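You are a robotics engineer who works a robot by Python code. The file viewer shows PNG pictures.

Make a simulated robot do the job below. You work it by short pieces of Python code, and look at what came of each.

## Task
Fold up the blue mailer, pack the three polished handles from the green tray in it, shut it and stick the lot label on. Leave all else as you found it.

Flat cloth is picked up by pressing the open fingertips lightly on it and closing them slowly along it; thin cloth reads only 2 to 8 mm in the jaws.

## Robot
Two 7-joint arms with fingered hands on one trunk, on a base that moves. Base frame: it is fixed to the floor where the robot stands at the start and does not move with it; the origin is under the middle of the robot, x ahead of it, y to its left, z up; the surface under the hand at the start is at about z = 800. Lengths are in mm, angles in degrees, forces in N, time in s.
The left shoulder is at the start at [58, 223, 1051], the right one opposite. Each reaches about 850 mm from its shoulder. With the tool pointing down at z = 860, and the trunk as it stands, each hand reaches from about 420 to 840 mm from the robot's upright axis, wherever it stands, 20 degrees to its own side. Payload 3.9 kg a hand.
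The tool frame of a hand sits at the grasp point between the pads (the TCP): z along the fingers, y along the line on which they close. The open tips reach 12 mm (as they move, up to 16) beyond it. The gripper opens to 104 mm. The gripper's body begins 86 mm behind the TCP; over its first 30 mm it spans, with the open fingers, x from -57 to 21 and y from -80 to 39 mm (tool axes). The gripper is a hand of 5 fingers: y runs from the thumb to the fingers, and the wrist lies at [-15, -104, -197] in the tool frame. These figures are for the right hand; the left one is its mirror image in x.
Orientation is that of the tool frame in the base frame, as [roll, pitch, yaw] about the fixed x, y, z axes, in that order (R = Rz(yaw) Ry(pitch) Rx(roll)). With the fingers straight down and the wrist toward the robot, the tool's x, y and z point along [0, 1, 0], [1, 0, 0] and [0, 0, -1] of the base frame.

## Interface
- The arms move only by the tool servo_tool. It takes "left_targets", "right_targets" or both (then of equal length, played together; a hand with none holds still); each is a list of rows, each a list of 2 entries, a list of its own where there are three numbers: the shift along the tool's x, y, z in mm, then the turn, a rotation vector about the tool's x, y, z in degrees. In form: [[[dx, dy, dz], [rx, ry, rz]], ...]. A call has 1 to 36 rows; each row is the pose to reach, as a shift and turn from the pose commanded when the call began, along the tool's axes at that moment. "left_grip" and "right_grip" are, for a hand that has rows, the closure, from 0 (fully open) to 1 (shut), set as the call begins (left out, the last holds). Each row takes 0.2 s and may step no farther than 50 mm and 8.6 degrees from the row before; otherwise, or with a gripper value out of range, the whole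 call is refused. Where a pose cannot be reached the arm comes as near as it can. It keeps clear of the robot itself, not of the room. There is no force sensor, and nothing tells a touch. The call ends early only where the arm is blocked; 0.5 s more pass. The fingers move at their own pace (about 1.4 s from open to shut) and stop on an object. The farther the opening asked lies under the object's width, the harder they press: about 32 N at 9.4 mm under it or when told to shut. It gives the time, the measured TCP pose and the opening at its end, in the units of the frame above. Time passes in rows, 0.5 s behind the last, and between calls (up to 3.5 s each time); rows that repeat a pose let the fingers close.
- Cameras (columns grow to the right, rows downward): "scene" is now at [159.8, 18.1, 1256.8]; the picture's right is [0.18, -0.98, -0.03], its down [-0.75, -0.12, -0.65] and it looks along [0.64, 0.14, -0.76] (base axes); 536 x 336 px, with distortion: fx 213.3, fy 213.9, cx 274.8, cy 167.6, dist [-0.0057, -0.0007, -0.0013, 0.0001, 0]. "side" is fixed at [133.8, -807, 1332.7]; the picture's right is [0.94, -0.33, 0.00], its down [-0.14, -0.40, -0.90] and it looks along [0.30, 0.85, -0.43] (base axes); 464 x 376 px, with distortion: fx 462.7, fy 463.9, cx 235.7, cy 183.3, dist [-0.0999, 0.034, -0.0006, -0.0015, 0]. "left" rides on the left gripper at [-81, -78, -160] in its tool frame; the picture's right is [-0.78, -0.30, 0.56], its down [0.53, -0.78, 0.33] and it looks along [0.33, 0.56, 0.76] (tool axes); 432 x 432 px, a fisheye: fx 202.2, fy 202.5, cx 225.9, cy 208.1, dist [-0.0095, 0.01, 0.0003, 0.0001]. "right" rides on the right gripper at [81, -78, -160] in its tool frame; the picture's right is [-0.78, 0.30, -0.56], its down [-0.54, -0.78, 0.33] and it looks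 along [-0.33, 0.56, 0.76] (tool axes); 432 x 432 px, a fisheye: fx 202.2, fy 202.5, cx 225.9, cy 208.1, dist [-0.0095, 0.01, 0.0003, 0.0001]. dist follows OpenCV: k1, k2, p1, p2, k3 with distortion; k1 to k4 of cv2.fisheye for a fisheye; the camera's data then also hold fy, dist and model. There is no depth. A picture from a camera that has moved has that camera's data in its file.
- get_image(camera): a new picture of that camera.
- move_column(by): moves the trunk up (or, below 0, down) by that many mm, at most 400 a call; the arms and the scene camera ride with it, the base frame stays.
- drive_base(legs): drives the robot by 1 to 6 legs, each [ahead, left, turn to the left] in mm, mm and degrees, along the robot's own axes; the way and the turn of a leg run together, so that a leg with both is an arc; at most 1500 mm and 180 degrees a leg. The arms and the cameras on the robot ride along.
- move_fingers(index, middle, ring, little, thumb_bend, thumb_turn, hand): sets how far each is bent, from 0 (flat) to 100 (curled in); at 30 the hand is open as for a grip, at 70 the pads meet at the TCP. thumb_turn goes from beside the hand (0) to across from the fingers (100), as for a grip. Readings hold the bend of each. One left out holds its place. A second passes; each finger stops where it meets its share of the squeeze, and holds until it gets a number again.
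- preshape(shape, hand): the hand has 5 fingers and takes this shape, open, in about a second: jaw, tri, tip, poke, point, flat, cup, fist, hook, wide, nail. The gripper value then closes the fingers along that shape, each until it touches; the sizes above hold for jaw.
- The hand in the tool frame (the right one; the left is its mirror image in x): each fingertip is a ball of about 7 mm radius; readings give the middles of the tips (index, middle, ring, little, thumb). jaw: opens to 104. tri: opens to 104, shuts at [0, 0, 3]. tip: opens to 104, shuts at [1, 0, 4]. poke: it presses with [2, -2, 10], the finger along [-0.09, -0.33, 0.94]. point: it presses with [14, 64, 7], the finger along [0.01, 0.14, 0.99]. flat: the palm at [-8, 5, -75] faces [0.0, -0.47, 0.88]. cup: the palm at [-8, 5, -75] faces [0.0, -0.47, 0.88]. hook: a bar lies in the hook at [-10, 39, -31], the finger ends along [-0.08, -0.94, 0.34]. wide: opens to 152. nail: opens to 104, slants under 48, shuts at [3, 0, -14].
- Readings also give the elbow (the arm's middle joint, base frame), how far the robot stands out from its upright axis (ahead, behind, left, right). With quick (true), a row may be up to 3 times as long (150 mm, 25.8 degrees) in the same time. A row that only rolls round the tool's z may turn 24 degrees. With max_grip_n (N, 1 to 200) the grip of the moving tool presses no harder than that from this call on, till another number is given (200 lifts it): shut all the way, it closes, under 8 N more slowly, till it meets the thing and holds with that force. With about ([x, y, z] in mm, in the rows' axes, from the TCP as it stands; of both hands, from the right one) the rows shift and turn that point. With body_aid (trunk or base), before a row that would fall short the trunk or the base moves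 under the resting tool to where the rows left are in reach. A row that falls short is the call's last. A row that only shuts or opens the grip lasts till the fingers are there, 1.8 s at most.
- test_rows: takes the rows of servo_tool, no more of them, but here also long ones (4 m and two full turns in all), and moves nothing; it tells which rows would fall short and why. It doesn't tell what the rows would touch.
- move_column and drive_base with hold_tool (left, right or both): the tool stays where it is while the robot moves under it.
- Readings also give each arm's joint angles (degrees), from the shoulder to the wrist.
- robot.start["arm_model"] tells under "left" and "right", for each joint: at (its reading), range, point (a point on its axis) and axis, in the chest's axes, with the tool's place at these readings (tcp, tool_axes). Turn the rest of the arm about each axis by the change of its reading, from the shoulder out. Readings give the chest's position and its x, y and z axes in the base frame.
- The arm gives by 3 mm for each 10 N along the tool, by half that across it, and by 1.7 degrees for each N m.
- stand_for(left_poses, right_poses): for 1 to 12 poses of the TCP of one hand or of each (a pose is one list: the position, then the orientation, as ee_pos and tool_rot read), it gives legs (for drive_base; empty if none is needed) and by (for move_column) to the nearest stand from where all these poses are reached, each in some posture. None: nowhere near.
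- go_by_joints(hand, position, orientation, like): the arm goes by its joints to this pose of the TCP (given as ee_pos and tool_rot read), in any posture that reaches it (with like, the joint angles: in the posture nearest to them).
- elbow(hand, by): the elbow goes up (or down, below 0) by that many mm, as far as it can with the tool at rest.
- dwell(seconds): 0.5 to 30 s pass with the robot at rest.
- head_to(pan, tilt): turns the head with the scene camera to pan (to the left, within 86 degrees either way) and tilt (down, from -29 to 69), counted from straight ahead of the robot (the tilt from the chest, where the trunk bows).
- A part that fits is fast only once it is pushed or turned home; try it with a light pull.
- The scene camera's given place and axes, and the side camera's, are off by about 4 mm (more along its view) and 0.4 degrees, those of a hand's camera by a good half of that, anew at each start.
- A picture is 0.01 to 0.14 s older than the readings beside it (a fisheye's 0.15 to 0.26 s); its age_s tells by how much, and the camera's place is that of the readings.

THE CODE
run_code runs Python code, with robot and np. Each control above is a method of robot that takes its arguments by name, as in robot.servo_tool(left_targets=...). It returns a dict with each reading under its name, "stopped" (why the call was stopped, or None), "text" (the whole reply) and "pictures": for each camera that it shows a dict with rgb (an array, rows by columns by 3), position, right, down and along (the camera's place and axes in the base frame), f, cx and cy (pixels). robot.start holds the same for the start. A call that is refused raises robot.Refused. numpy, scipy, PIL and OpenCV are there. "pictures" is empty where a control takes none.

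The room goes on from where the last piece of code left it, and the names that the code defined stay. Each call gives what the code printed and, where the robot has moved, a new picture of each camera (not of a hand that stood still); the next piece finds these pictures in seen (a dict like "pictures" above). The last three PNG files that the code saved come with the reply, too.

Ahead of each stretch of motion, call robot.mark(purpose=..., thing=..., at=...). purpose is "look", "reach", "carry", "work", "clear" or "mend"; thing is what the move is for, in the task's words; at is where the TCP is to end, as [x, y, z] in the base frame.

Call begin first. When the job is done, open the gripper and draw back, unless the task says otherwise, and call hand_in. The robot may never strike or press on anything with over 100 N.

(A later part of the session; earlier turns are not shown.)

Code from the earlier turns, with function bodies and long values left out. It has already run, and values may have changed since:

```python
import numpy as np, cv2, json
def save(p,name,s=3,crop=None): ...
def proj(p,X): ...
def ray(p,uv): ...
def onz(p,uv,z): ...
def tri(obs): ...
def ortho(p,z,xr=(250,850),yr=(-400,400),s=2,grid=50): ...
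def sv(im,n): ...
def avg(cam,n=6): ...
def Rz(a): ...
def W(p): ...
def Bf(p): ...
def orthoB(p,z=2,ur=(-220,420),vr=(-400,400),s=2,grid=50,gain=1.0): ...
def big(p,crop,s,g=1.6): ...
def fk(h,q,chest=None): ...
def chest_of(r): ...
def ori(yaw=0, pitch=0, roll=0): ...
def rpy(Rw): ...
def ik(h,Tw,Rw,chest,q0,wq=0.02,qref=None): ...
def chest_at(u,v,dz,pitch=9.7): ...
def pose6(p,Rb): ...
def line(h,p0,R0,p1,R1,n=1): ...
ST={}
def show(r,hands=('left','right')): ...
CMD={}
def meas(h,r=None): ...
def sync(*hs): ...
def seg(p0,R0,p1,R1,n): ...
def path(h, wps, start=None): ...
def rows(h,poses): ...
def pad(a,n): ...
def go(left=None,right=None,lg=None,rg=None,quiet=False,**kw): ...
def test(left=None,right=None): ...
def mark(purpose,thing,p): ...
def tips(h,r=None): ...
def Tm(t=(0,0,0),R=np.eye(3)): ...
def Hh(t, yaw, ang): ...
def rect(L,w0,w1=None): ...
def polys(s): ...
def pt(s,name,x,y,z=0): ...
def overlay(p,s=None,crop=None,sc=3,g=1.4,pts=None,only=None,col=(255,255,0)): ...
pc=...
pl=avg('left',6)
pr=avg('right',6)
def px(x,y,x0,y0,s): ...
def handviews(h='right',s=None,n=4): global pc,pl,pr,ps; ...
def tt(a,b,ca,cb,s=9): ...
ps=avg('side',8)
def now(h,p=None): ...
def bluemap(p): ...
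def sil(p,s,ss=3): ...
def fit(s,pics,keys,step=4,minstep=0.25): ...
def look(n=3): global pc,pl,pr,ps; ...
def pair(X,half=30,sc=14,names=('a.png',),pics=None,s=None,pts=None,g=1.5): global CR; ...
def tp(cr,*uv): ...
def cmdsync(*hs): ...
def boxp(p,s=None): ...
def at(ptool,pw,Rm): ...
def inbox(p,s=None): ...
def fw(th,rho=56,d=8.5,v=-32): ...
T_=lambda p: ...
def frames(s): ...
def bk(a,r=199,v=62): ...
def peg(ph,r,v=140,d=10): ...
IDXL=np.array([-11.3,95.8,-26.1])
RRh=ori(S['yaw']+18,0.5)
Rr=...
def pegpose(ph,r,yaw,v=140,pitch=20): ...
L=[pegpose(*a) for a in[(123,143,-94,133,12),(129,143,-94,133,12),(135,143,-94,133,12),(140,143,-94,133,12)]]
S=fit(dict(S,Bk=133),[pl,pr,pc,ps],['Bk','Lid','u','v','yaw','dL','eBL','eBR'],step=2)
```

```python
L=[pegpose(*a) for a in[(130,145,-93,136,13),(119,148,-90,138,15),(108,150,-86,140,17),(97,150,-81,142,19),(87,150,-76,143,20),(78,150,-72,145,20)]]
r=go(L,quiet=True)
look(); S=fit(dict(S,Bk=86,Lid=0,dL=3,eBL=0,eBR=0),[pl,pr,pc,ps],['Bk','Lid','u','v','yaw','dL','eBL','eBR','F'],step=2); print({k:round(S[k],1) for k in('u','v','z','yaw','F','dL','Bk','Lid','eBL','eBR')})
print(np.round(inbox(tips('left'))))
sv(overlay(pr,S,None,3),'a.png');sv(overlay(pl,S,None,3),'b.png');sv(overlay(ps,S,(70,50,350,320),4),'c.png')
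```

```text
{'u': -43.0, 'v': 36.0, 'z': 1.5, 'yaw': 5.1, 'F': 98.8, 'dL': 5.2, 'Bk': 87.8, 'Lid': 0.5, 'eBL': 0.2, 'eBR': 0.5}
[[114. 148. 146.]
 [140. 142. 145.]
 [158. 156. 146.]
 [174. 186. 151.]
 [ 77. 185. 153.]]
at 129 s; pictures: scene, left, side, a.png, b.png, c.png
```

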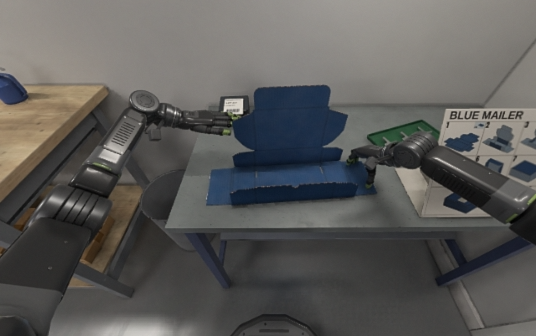

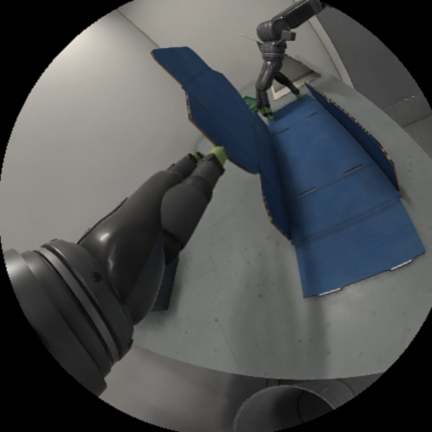

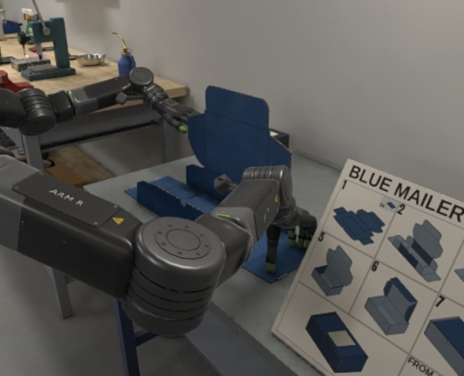

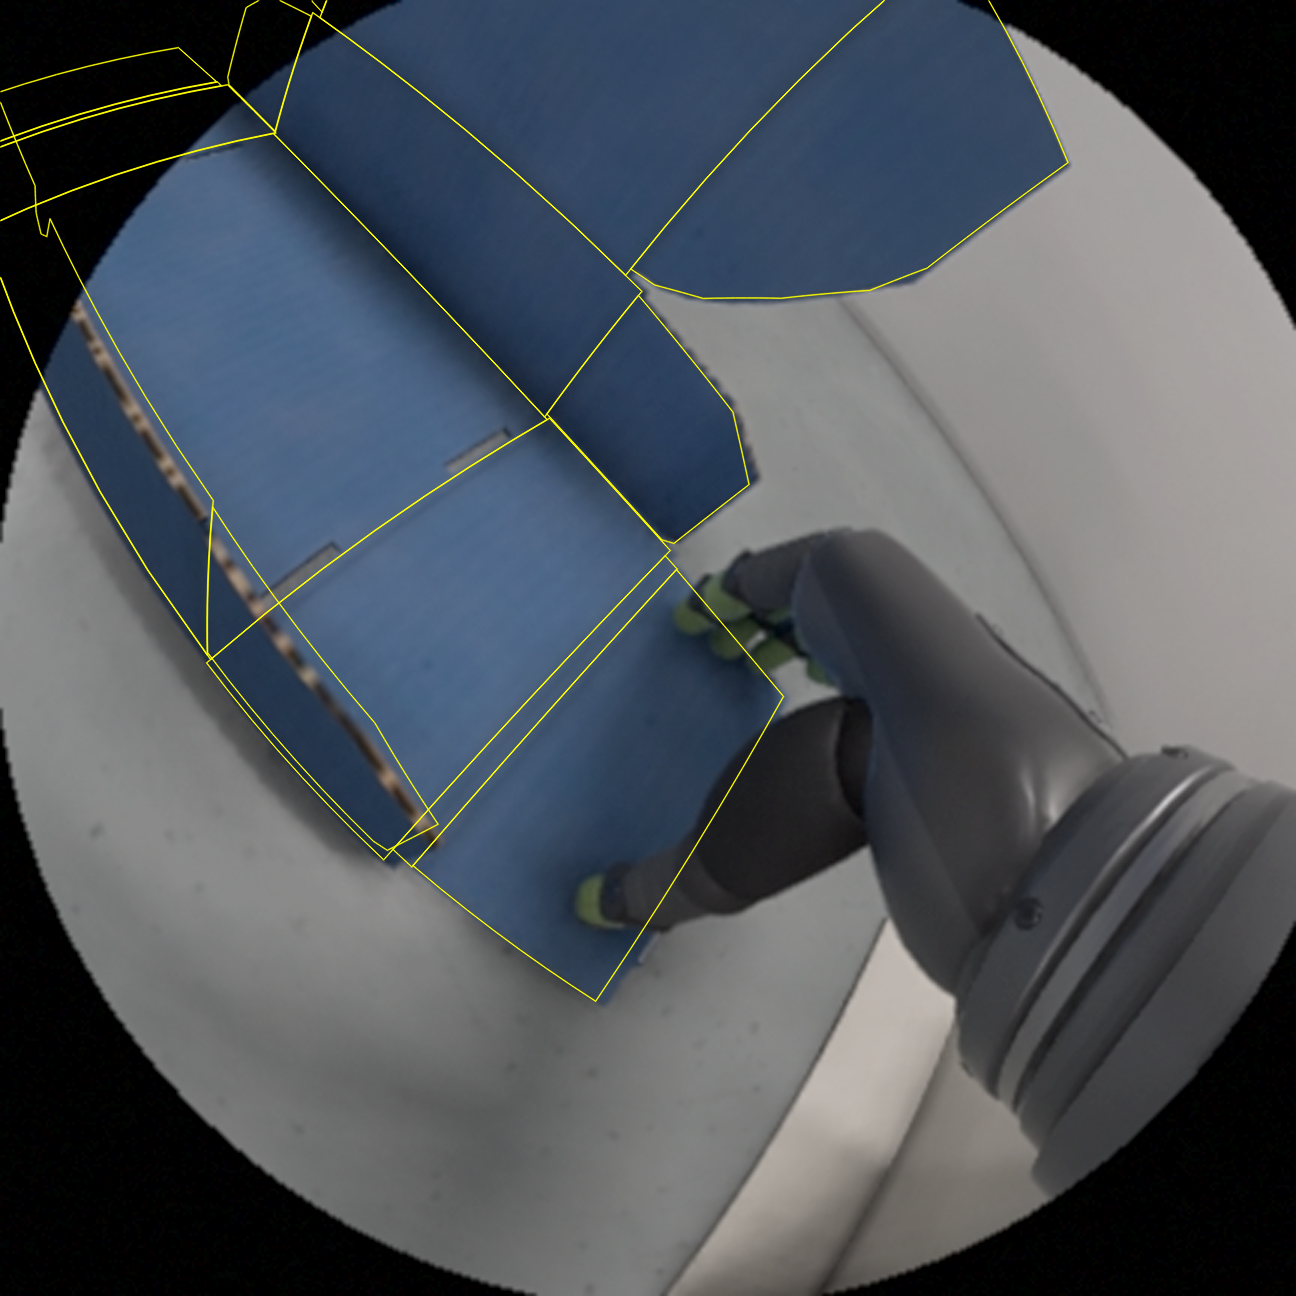

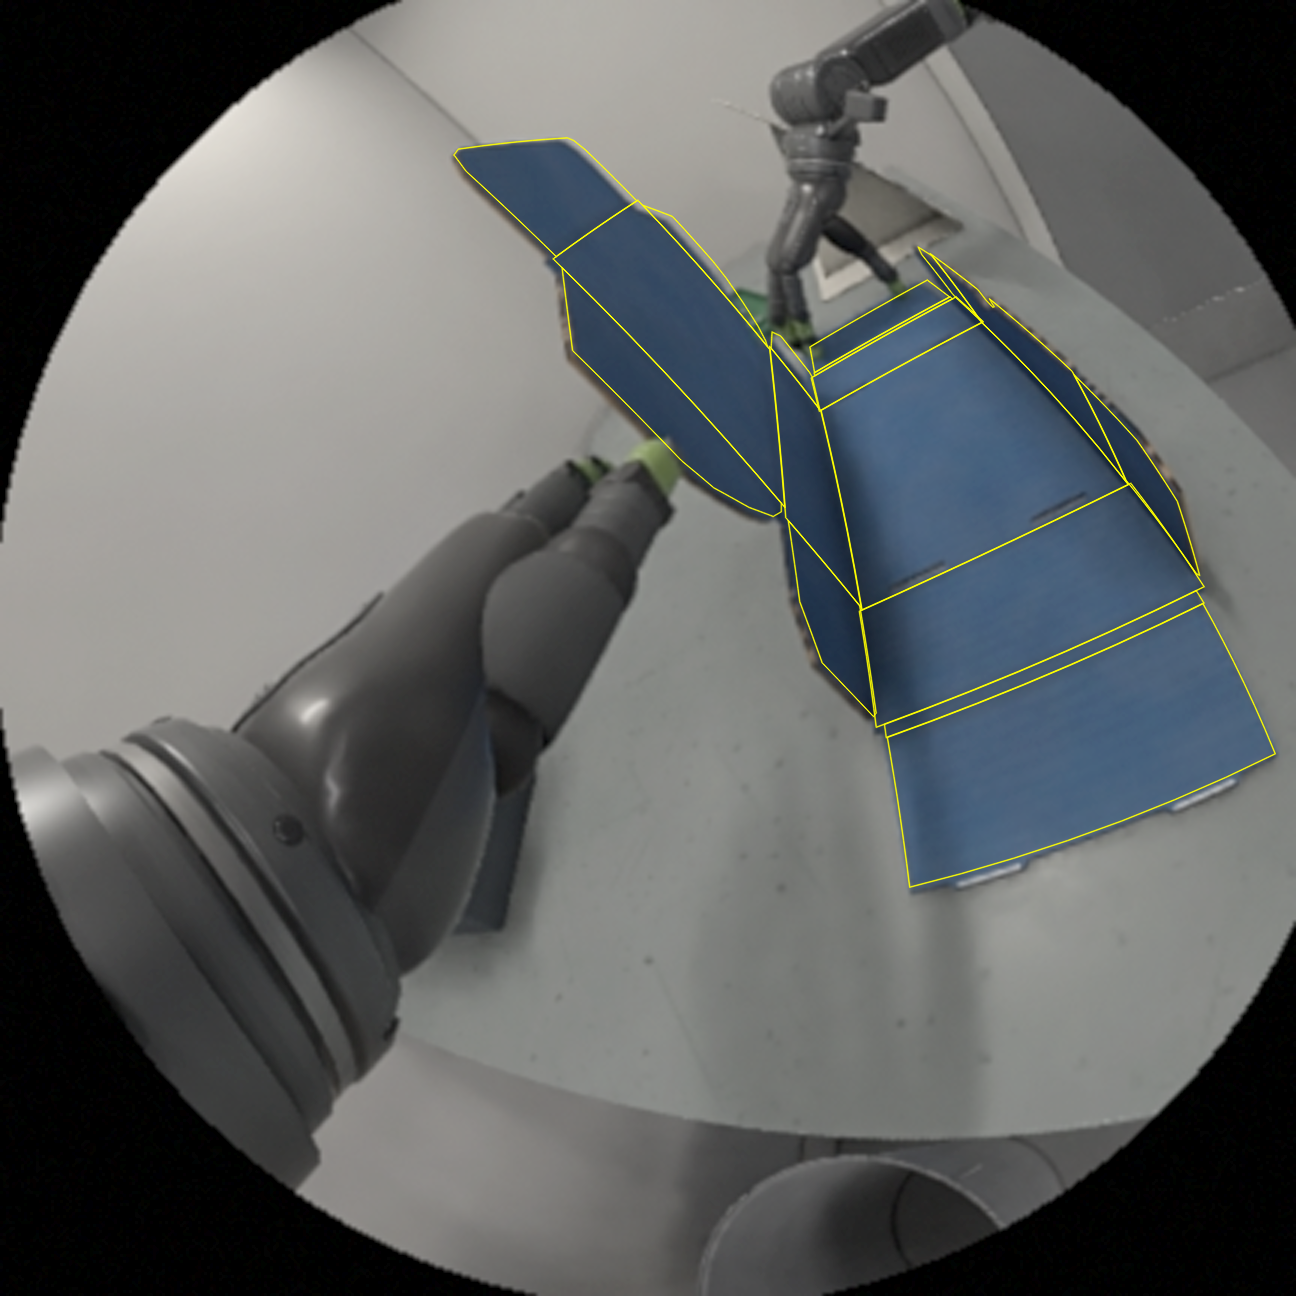

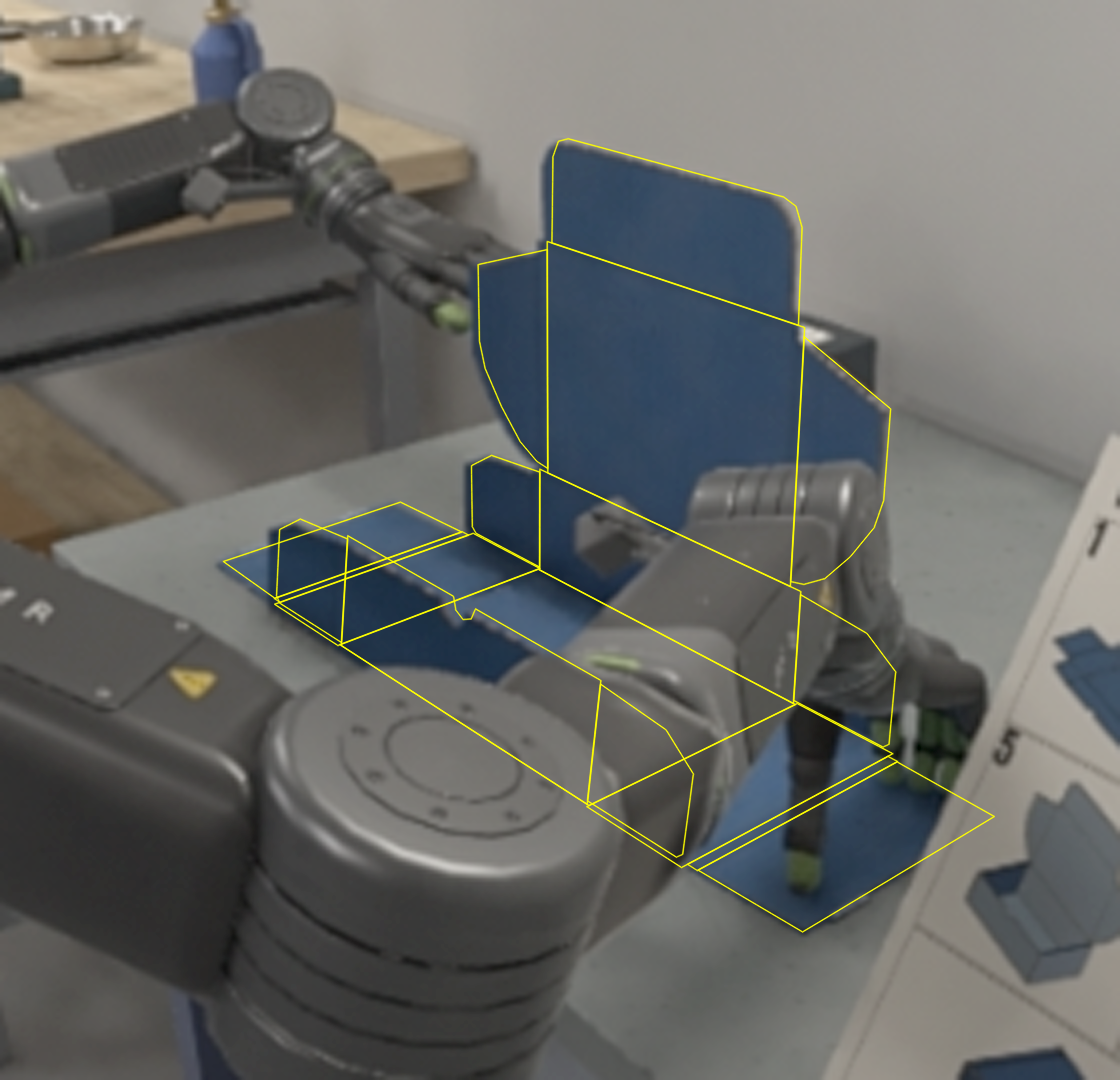

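```python
S.update(F=95,dL=2,eBL=0,eBR=0)
for uv in [(160+33/6-.4,90+826/6-.4),(160+297/6-.4,90+98/6-.4)]: print('table corner',Bf(onz(pc,uv,800)).round())
print('bench',[Bf(onz(pc,uv,z)).round() for z in(850,900) for uv in[(108,88),(40,172),(0,222)]])
RLe=ori(-85,0)
p0=CMD['left'][0]
L=path('left',[(p0+[-10,55,0],None,28),(at(IDXL,(-12,392,75),RLe),RLe,35)])
RRp=ori(S['yaw'],8)
Rr=path('right',[(CMD['right'][0]+[0,0,40],None,18),(boxp((-30,-160,112)),ori(S['yaw']+10,4),40),(boxp((-72,-22,105)),RRp,40),(boxp((-73,-22,48)),RRp,22)])
test(L,Rr)
mark('reach','front wall of the blue mailer',Rr[-1][0])
r=go(L,Rr,rg=0.45)
r=robot.move_fingers(middle=95,ring=95,little=95,hand='left'); show(r,()); print(r['left_fingertips'])
look(); S=fit(S,[pl,pr,pc,ps],['u','v','yaw','F','Bk'],step=2); print({k:round(S[k],1) for k in('u','v','z','yaw','F','dL','Bk','Lid','eBL','eBR')})
print(np.round(inbox(tips('right'))))
sv(overlay(pr,S,None,3),'a.png')
```

```text
table corner [-211.  391.    0.]
table corner [396. 398.   0.]
bench [array([467., 882.,  50.]), array([-57., 816.,  50.]), array([-227.,  795.,   50.]), array([371., 802., 100.]), array([-100.,  743.,  100.]), array([-253.,  723.,  100.])]
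every row is in reach
left fingertips at the last pose, as now bent (base frame): [[310.0, 445.0, 874.0], [336.0, 445.0, 869.0], [352.0, 461.0, 873.0], [365.0, 490.0, 886.0], [270.0, 471.0, 896.0]]
right fingertips at the last pose, as now bent (base frame): [[377.0, 75.0, 850.0], [384.0, 59.0, 850.0], [390.0, 43.0, 854.0], [392.0, 29.0, 870.0], [281.0, 30.0, 838.0]]
{'stopped': None, 'clock': 132.6, 'robot x, y, heading': [-146.2, -21.6, 18.0], 'chest position': [-155.0, -23.2, 1139.3], 'head pan, tilt': [0.0, 44.0]}
left B [ -8.9 490.   49.2] z [-0. -0. -1.] y [ 0.09 -1.    0.  ] gap 0.0 flat q [  81   30  -45   10   86  -97 -108] elbow [-278  462  289]
right B [-113.     8.6   45.2] z [ 0.14  0.01 -0.99] y [0.99 0.09 0.14] gap 57.4 jaw q [ 63  36 -77 119  22 -84  74] elbow [-314 -309  200]
   left meas-cmd [0.1 1.6 0.3] rot [-0.1  0.1  0.1]
   right meas-cmd [ 0.8  1.  -2.8] rot [-0.3  0.2  0.1]
{'stopped': None, 'clock': 133.9, 'robot x, y, heading': [-146.2, -21.6, 18.0], 'chest position': [-155.0, -23.1, 1139.3], 'head pan, tilt': [0.0, 44.0]}
[[-11.8, 96.4, -23.8], [11.1, 38.4, 10.4], [31.2, 34.2, 2.6], [56.3, 25.6, -11.6], [-40.7, 55.9, -46.5]]
{'u': -45.2, 'v': 38.0, 'z': 1.5, 'yaw': 5.4, 'F': 97, 'dL': 2, 'Bk': 87.8, 'Lid': 0.5, 'eBL': 0, 'eBR': 0}
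[[ -34.  -17.   46.]
 [ -34.  -34.   47.]
 [ -33.  -50.   51.]
 [ -34.  -65.   64.]
 [-105.  -22.   37.]]
at 134 s; pictures: scene, right, left, side, a.png
```

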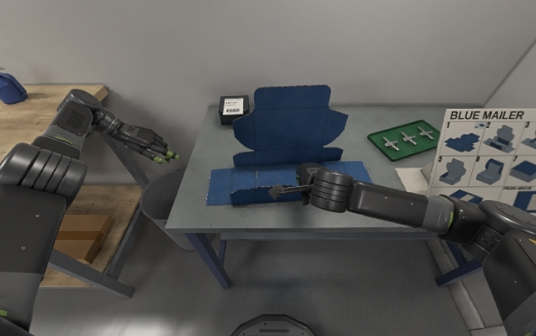

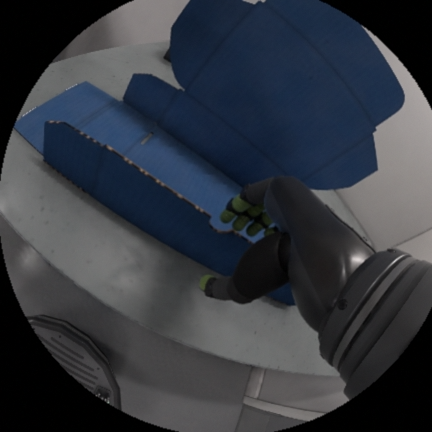

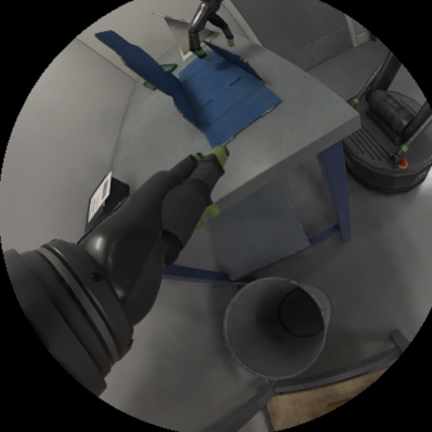

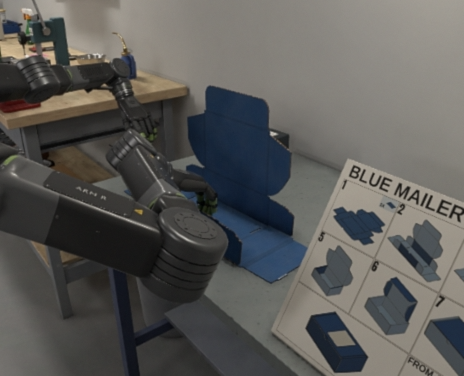

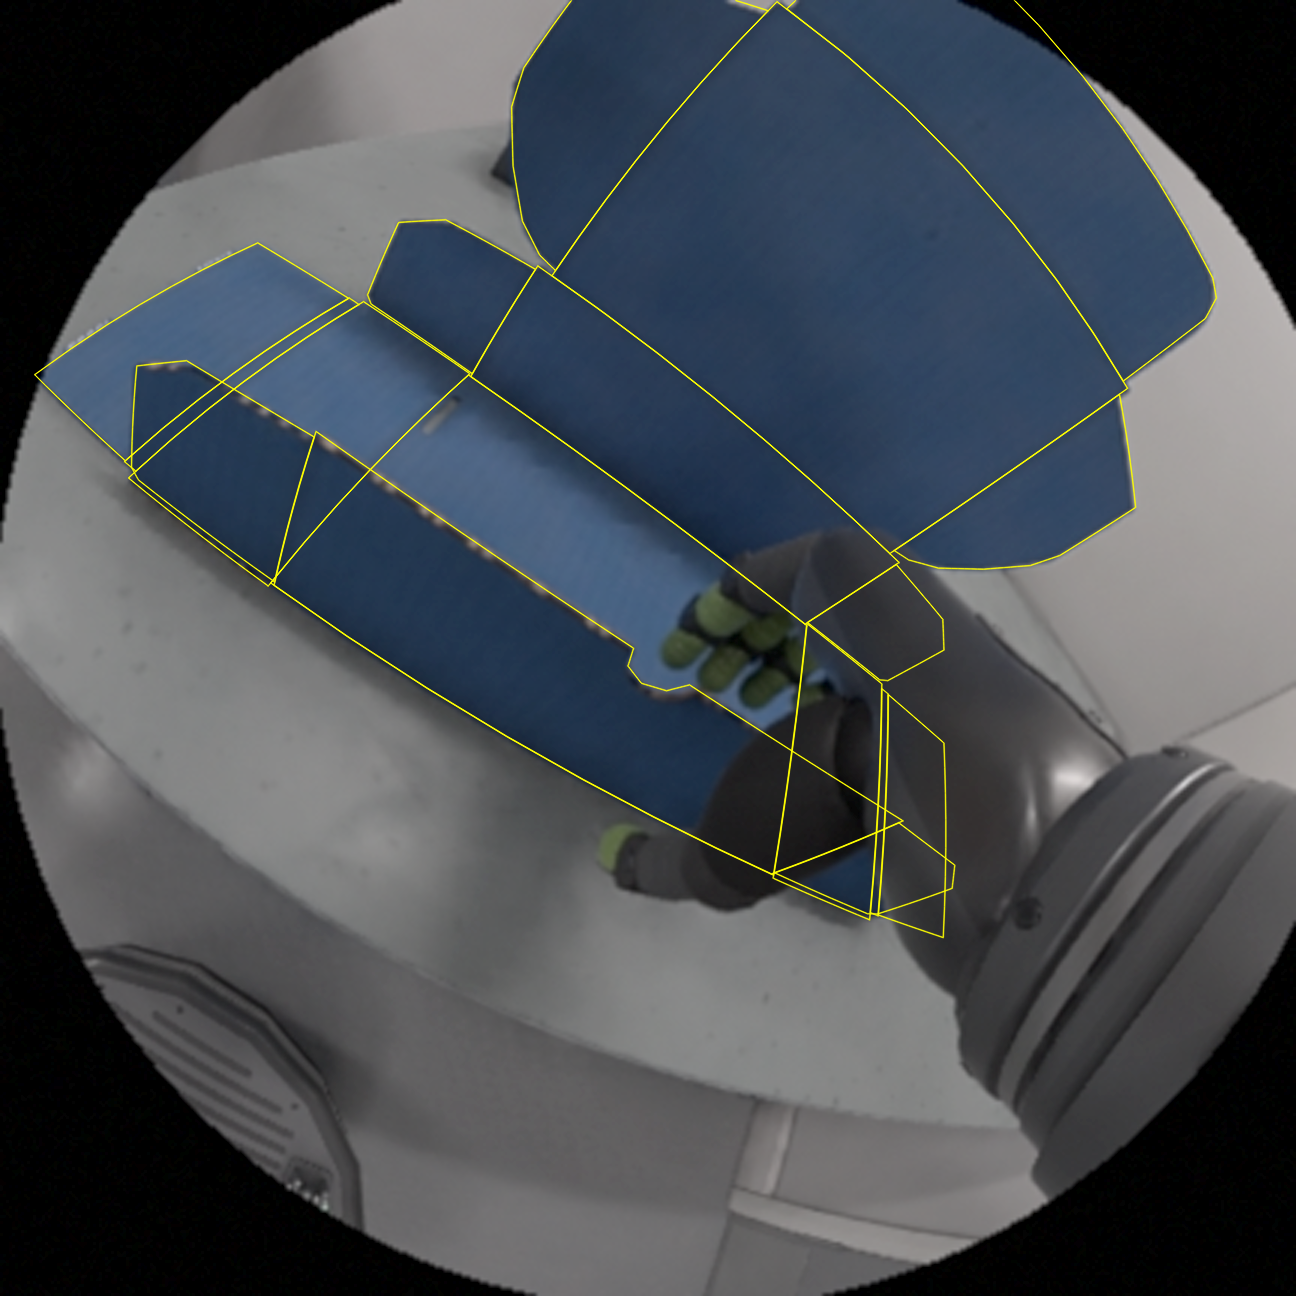

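```python
print(S)
print(CMD)
look(3)
sv(big(ps,(0,0,536,336),2) if False else ps['rgb'],'scene') if False else None
```

```text
{'u': -45.25, 'v': 38.0, 'yaw': 5.400000000000001, 'z': 1.5, 'F': 97, 'Bk': 87.75, 'Lid': 0.5, 'Tk': 0, 'eFL': -1.0, 'eFR': -0.25, 'eBL': 0, 'eBR': 0, 'sL': 0, 'sR': 0, 'r1L': 0, 'r1R': 0, 'r2L': 0, 'r2R': 0, 'dL': 2, 'dR': 0, 'tilt': 0, 'roll': 0}
{'left': (array([ -9.09252007, 488.42031197,  48.9       ]), array([[ 9.96194698e-01,  8.71557427e-02,  1.25041573e-18],
       [ 8.71557427e-02, -9.96194698e-01, -7.85361176e-17],
       [-3.89437206e-17,  5.41763674e-17, -1.00000000e+00]])), 'right': (array([-113.75532324,    7.59781289,   48.        ]), array([[-0.0888943 ,  0.98634766,  0.13862212],
       [ 0.99604107,  0.08802918,  0.01237169],
       [ 0.        ,  0.1391731 , -0.99026807]]))}
at 134 s; pictures: none, as the robot has not moved
```

```python
sv(overlay(pc,S,None,2),'a.png'); sv(overlay(ps,S,None,2),'b.png'); sv(np.hstack([overlay(pl,S,None,2),overlay(pr,S,None,2)]),'c.png')
print(ST.keys())
print(np.round(tips('left'),0)); print(np.round(tips('right'),0))
print({k:v for k,v in ST.items() if 'finger' in k or 'bend' in k})
```

```text
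dict_keys(['stopped', 'clock', 'left_ee_pos', 'left_tool_rot', 'left_finger_gap', 'left_shape', 'left_bend', 'left_fingertips', 'left_joint angles', 'left_elbow', 'right_ee_pos', 'right_tool_rot', 'right_finger_gap', 'right_shape', 'right_bend', 'right_fingertips', 'right_joint angles', 'right_elbow', 'trunk travel left (down, up)', 'robot x, y, heading', 'stands out', 'chest position', 'chest axes', 'head pan, tilt', "left joints allow a turn about the tool's z of", "right joints allow a turn about the tool's z of"])
[[-12. 393.  73.]
 [  6. 453.  39.]
 [ 25. 459.  46.]
 [ 49. 470.  61.]
 [-44. 431.  96.]]
[[ -78.   18.   46.]
 [ -76.    1.   47.]
 [ -74.  -15.   51.]
 [ -73.  -30.   64.]
 [-148.    6.   37.]]
{'left_finger_gap': 39.3, 'left_bend': [0.0, 43.0, 49.0, 54.0, 32.0, 8.0], 'left_fingertips': [[-11.8, 96.4, -23.8], [11.1, 38.4, 10.4], [31.2, 34.2, 2.6], [56.3, 25.6, -11.6], [-40.7, 55.9, -46.5]], 'right_finger_gap': 57.4, 'right_bend': [48.0, 48.0, 48.0, 48.0, 48.0, 100.0], 'right_fingertips': [[5.8, 35.7, 4.5], [-10.9, 36.1, 3.8], [-26.7, 37.3, -0.1], [-41.9, 38.6, -12.6], [0.8, -35.6, 3.8]]}
at 134 s; pictures: a.png, b.png, c.png
```

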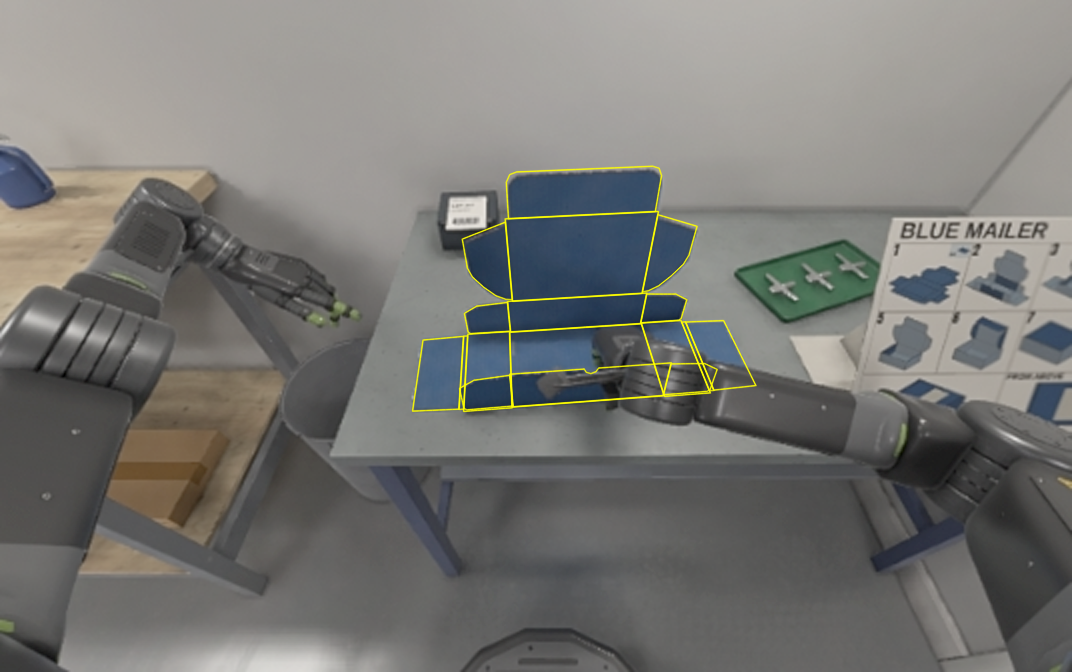

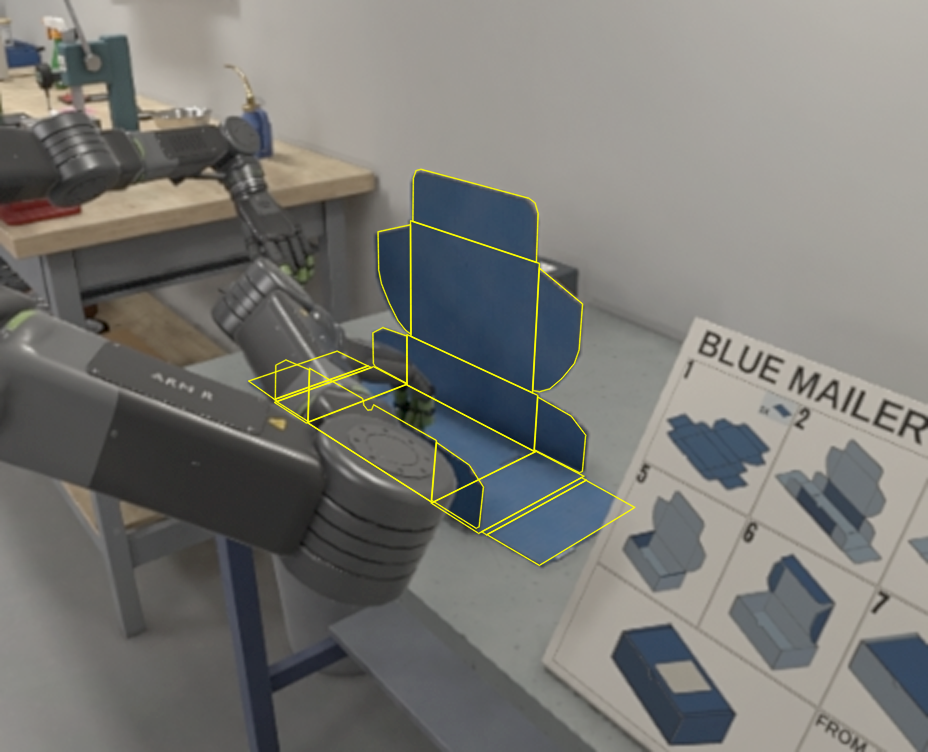

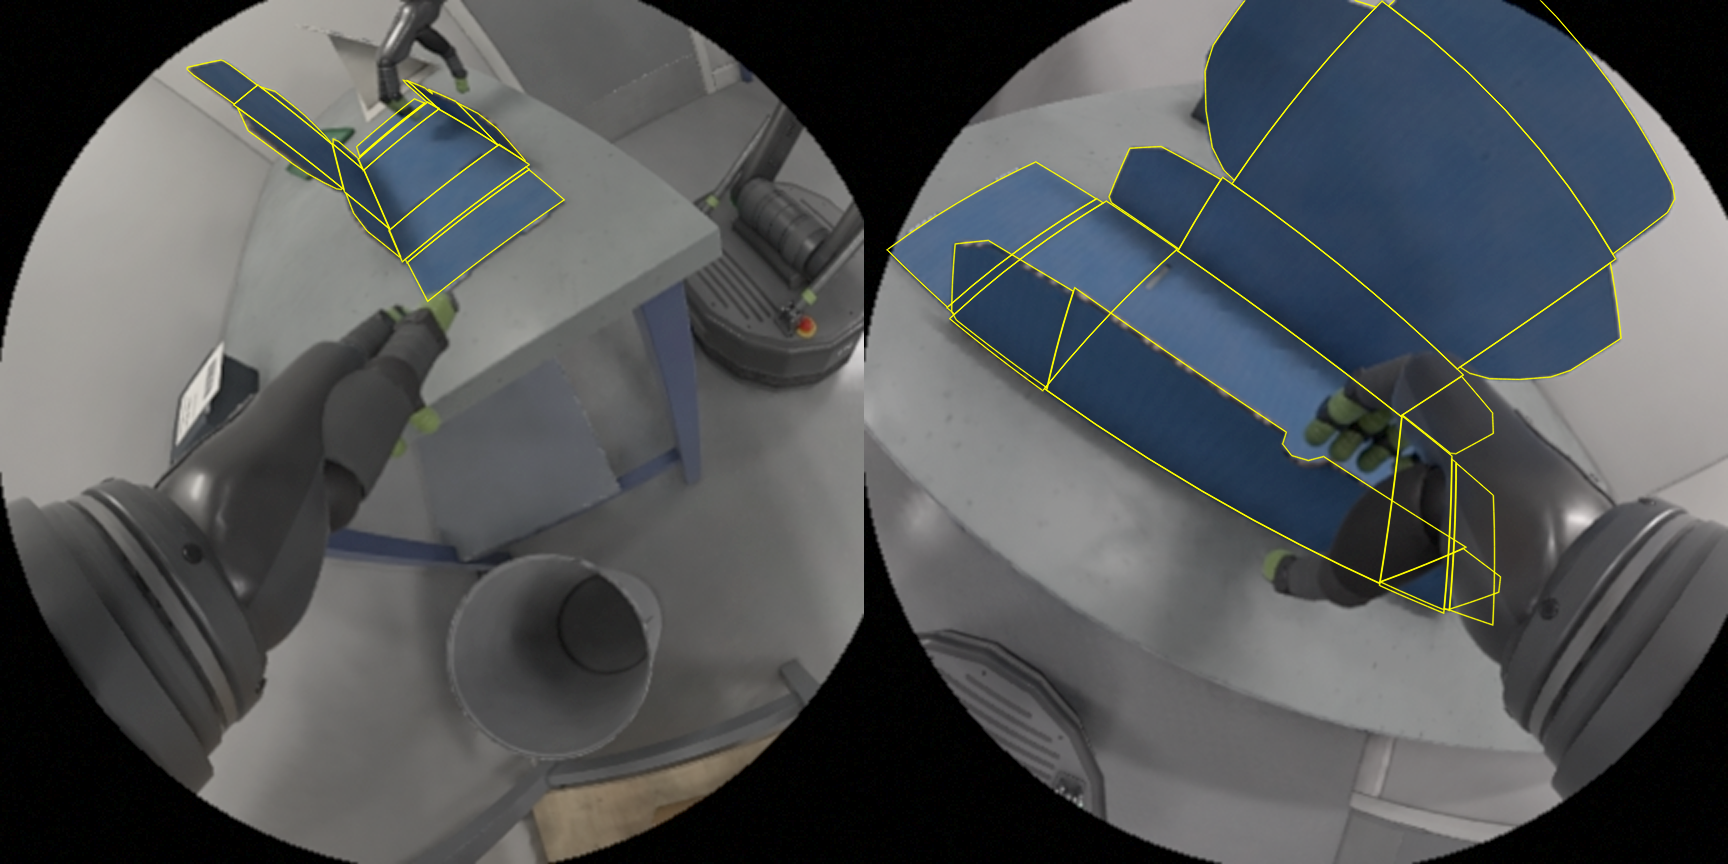

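```python
def moved(pose,s0,s1,dz=0):
    p,Rm=pose; q=inbox(p,s0); return boxp(q,s1)+[0,0,dz], Rz(s1['yaw']-s0['yaw'])@Rm
S1=dict(S,u=-110,v=152,yaw=0)
p1,R1=moved(CMD['right'],S,S1)
print(p1)
mark('reach','blue mailer (front wall)',CMD['right'][0])
r=go(right=[CMD['right']]*2,rg=1.0,max_grip_n=10)
print(ST['left_bend'],ST['left_fingertips']); print(np.round(tips('right'),0))
```

```text
[-181.06239274  128.1796593    48.        ]
{'stopped': None, 'clock': 136.6, 'robot x, y, heading': [-146.2, -21.6, 18.0], 'chest position': [-155.0, -23.1, 1139.3], 'head pan, tilt': [0.0, 44.0]}
right B [-112.9    8.6   45.3] z [ 0.14  0.   -0.99] y [0.99 0.09 0.14] gap 0.0 jaw q [ 63  36 -77 119  23 -84  74] elbow [-314 -309  200]
   right meas-cmd [ 0.9  1.  -2.7] rot [-0.5  0.1  0.2]
[0.0, 94.0, 95.0, 94.0, 33.0, 11.0] [[-11.8, 96.4, -23.8], [10.1, -14.4, -46.6], [24.1, -14.2, -54.1], [39.7, -16.6, -55.8], [-40.7, 55.9, -46.5]]
[[-110.   15.   42.]
 [-108.   -2.   43.]
 [-107.  -19.   45.]
 [-107.  -35.   58.]
 [-122.    7.   41.]]
at 137 s; pictures: scene, right, side
```

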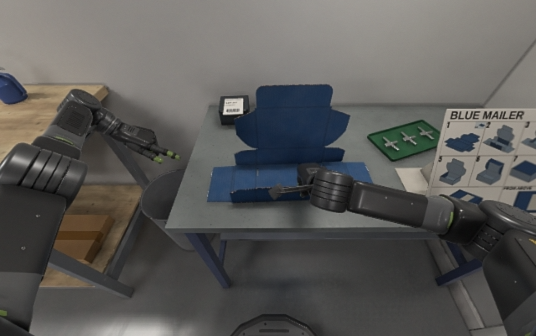

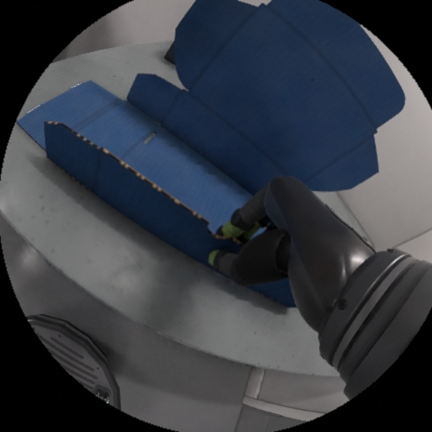

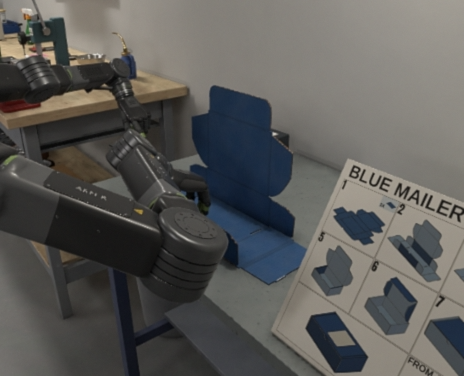

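```python
mark('carry','blue mailer',p1)
a=path('right',[(p1,R1,15)])
test(right=a)
r=go(right=a)
look(3)
S.update(u=-110,v=152,yaw=0)
S=fit(S,[pc,ps,pl,pr],['u','v','yaw','F','Bk'],2); print({k:round(v,1) for k,v in S.items()})
sv(overlay(pc,S,(100,50,400,260),3),'a.png'); sv(overlay(ps,S,(80,60,340,300),3),'b.png'); sv(np.hstack([overlay(pl,S,None,2),overlay(pr,S,None,2)]),'c.png')
```

```text
every row is in reach
right fingertips at the last pose, as now bent (base frame): [[232.0, 151.0, 843.0], [238.0, 135.0, 844.0], [242.0, 118.0, 846.0], [245.0, 104.0, 859.0], [221.0, 141.0, 842.0]]
{'stopped': None, 'clock': 139.7, 'robot x, y, heading': [-146.2, -21.6, 18.0], 'chest position': [-155.1, -22.4, 1139.9], 'head pan, tilt': [0.0, 44.0]}
right B [-182.6  128.3   45.1] z [ 0.14 -0.01 -0.99] y [ 0.99 -0.    0.14] gap 0.0 jaw q [  61   12  -82  116   14 -107   86] elbow [-284 -182  165]
   right meas-cmd [-1.6  0.2 -2.9] rot [-0.5  0.2  0.1]
{'u': -108, 'v': 136.0, 'yaw': -10.2, 'z': 1.5, 'F': 89.5, 'Bk': 83.8, 'Lid': 0.5, 'Tk': 0, 'eFL': -1.0, 'eFR': -0.2, 'eBL': 0, 'eBR': 0, 'sL': 0, 'sR': 0, 'r1L': 0, 'r1R': 0, 'r2L': 0, 'r2R': 0, 'dL': 2, 'dR': 0, 'tilt': 0, 'roll': 0}
at 140 s; pictures: scene, right, side, a.png, b.png, c.png
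```

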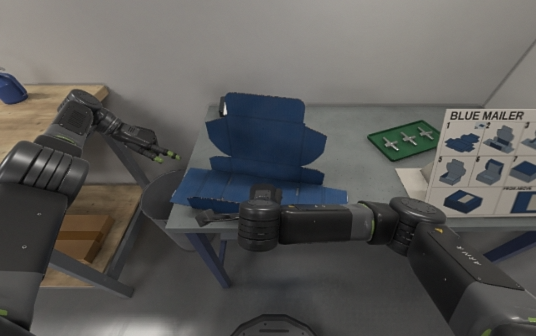

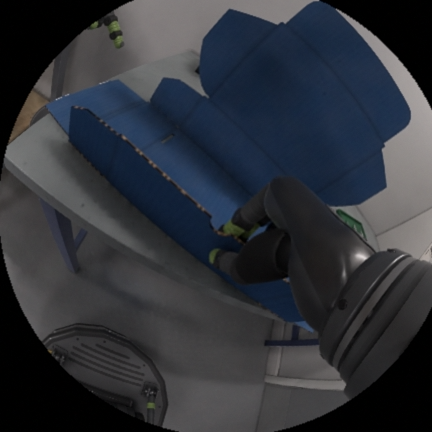

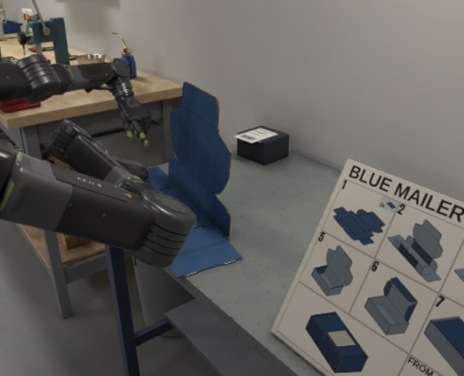

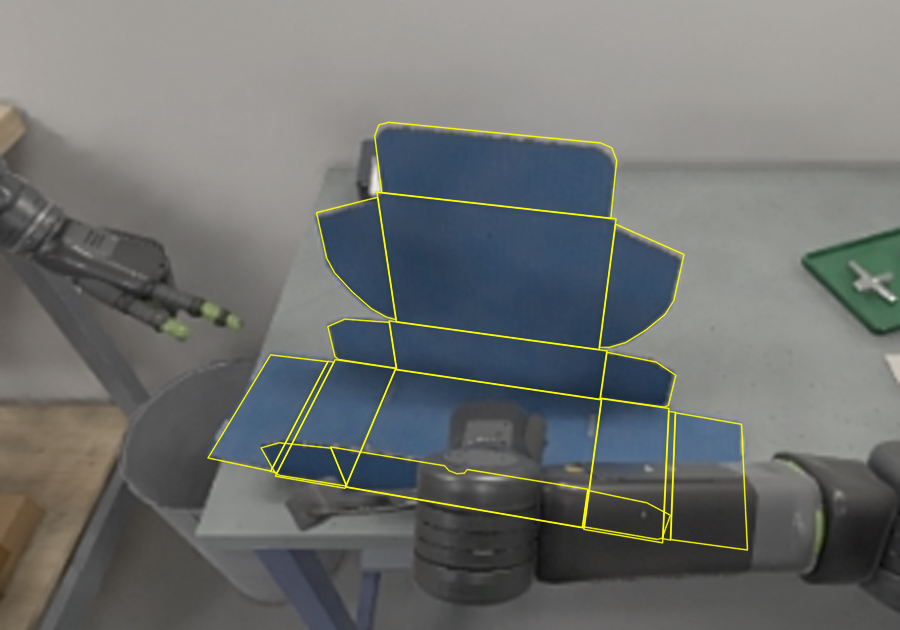

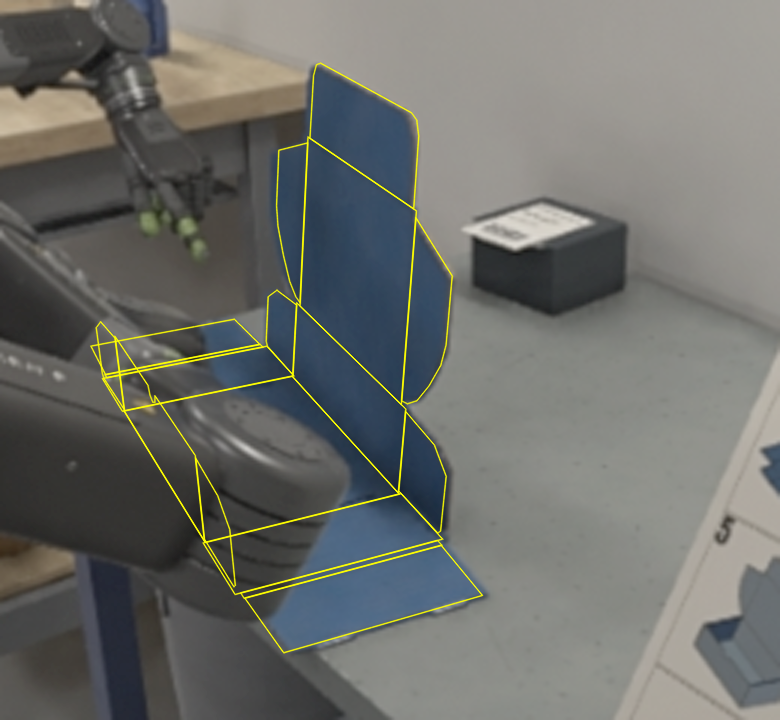

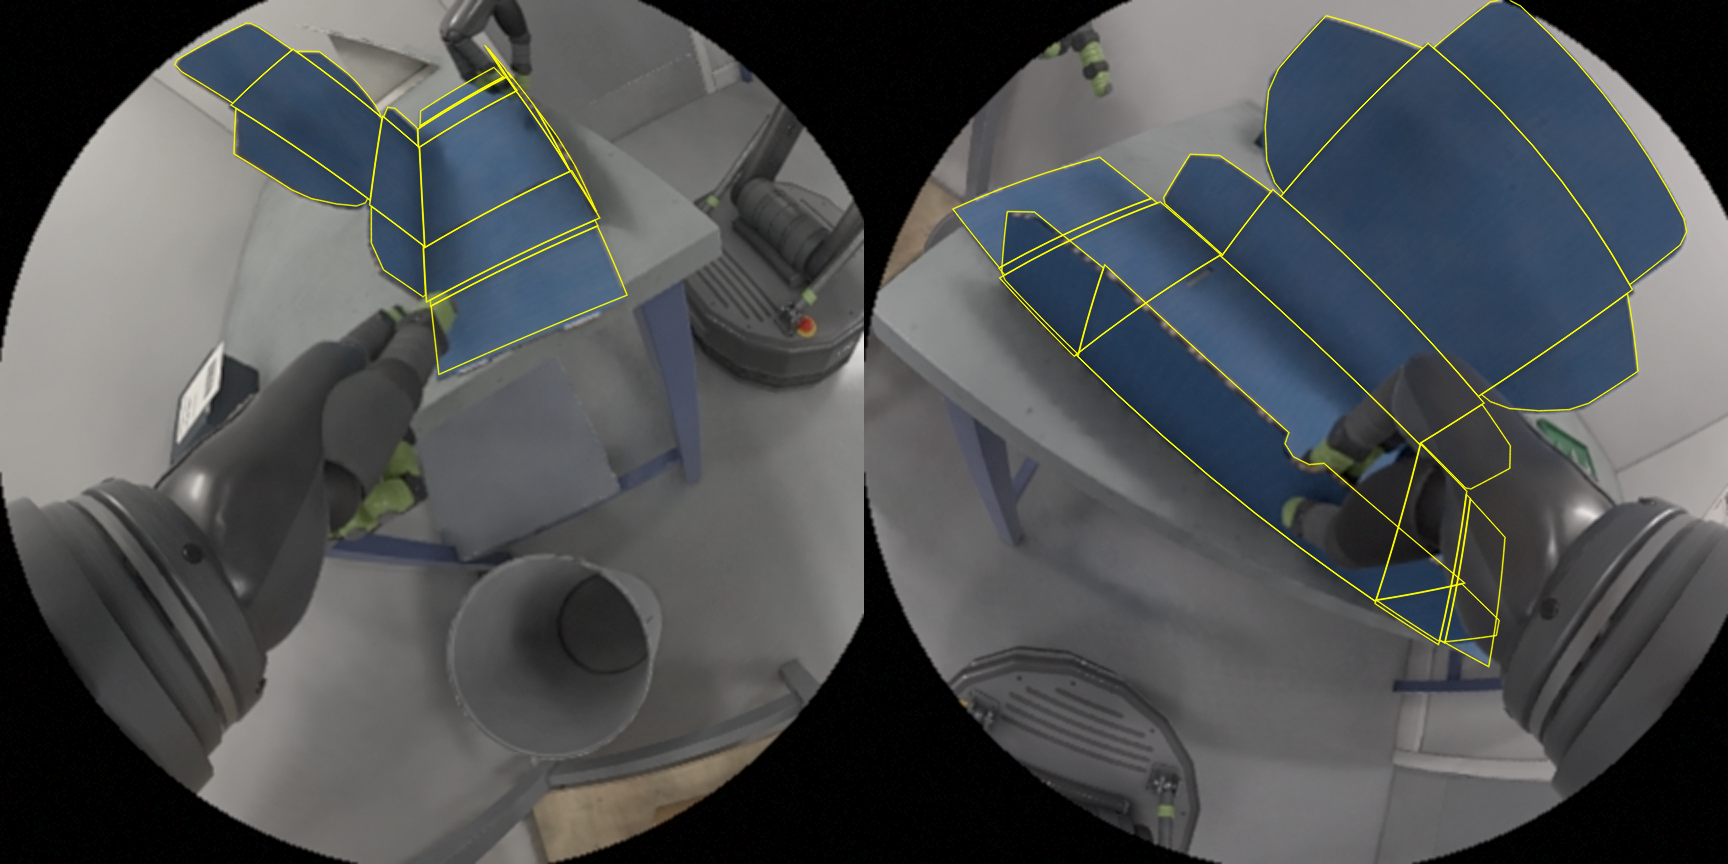

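```python
S1=dict(S,u=-108,v=154,yaw=1)
p1,R1=moved(CMD['right'],S,S1); print(p1)
mark('carry','blue mailer',p1)
r=go(right=path('right',[(p1,R1,6,3)]),rg=1.0,max_grip_n=16)
look(3)
S.update(u=-108,v=154,yaw=1)
S=fit(S,[pc,ps,pl,pr],['u','v','yaw','F','Bk'],2); print({k:round(v,1) for k,v in S.items()})
sv(overlay(pc,S,(100,50,400,260),3),'a.png'); sv(np.hstack([overlay(pl,S,None,2),overlay(pr,S,None,2)]),'c.png')
```

```text
[-178.15195202  132.13737002   48.        ]
{'stopped': None, 'clock': 141.1, 'robot x, y, heading': [-146.2, -21.6, 18.0], 'chest position': [-155.0, -22.5, 1139.8], 'head pan, tilt': [0.0, 44.0]}
right B [-177.1  130.8   46. ] z [ 0.14  0.02 -0.99] y [0.97 0.18 0.14] gap 0.0 jaw q [ 63  16 -83 118  18 -96  80] elbow [-280 -210  178]
   right meas-cmd [ 1.  -1.4 -2. ] rot [-0.1 -0.  -0.3]
{'u': -109.8, 'v': 163.5, 'yaw': 6.0, 'z': 1.5, 'F': 92.2, 'Bk': 82.5, 'Lid': 0.5, 'Tk': 0, 'eFL': -1.0, 'eFR': -0.2, 'eBL': 0, 'eBR': 0, 'sL': 0, 'sR': 0, 'r1L': 0, 'r1R': 0, 'r2L': 0, 'r2R': 0, 'dL': 2, 'dR': 0, 'tilt': 0, 'roll': 0}
at 141 s; pictures: scene, right, side, a.png, c.png
```

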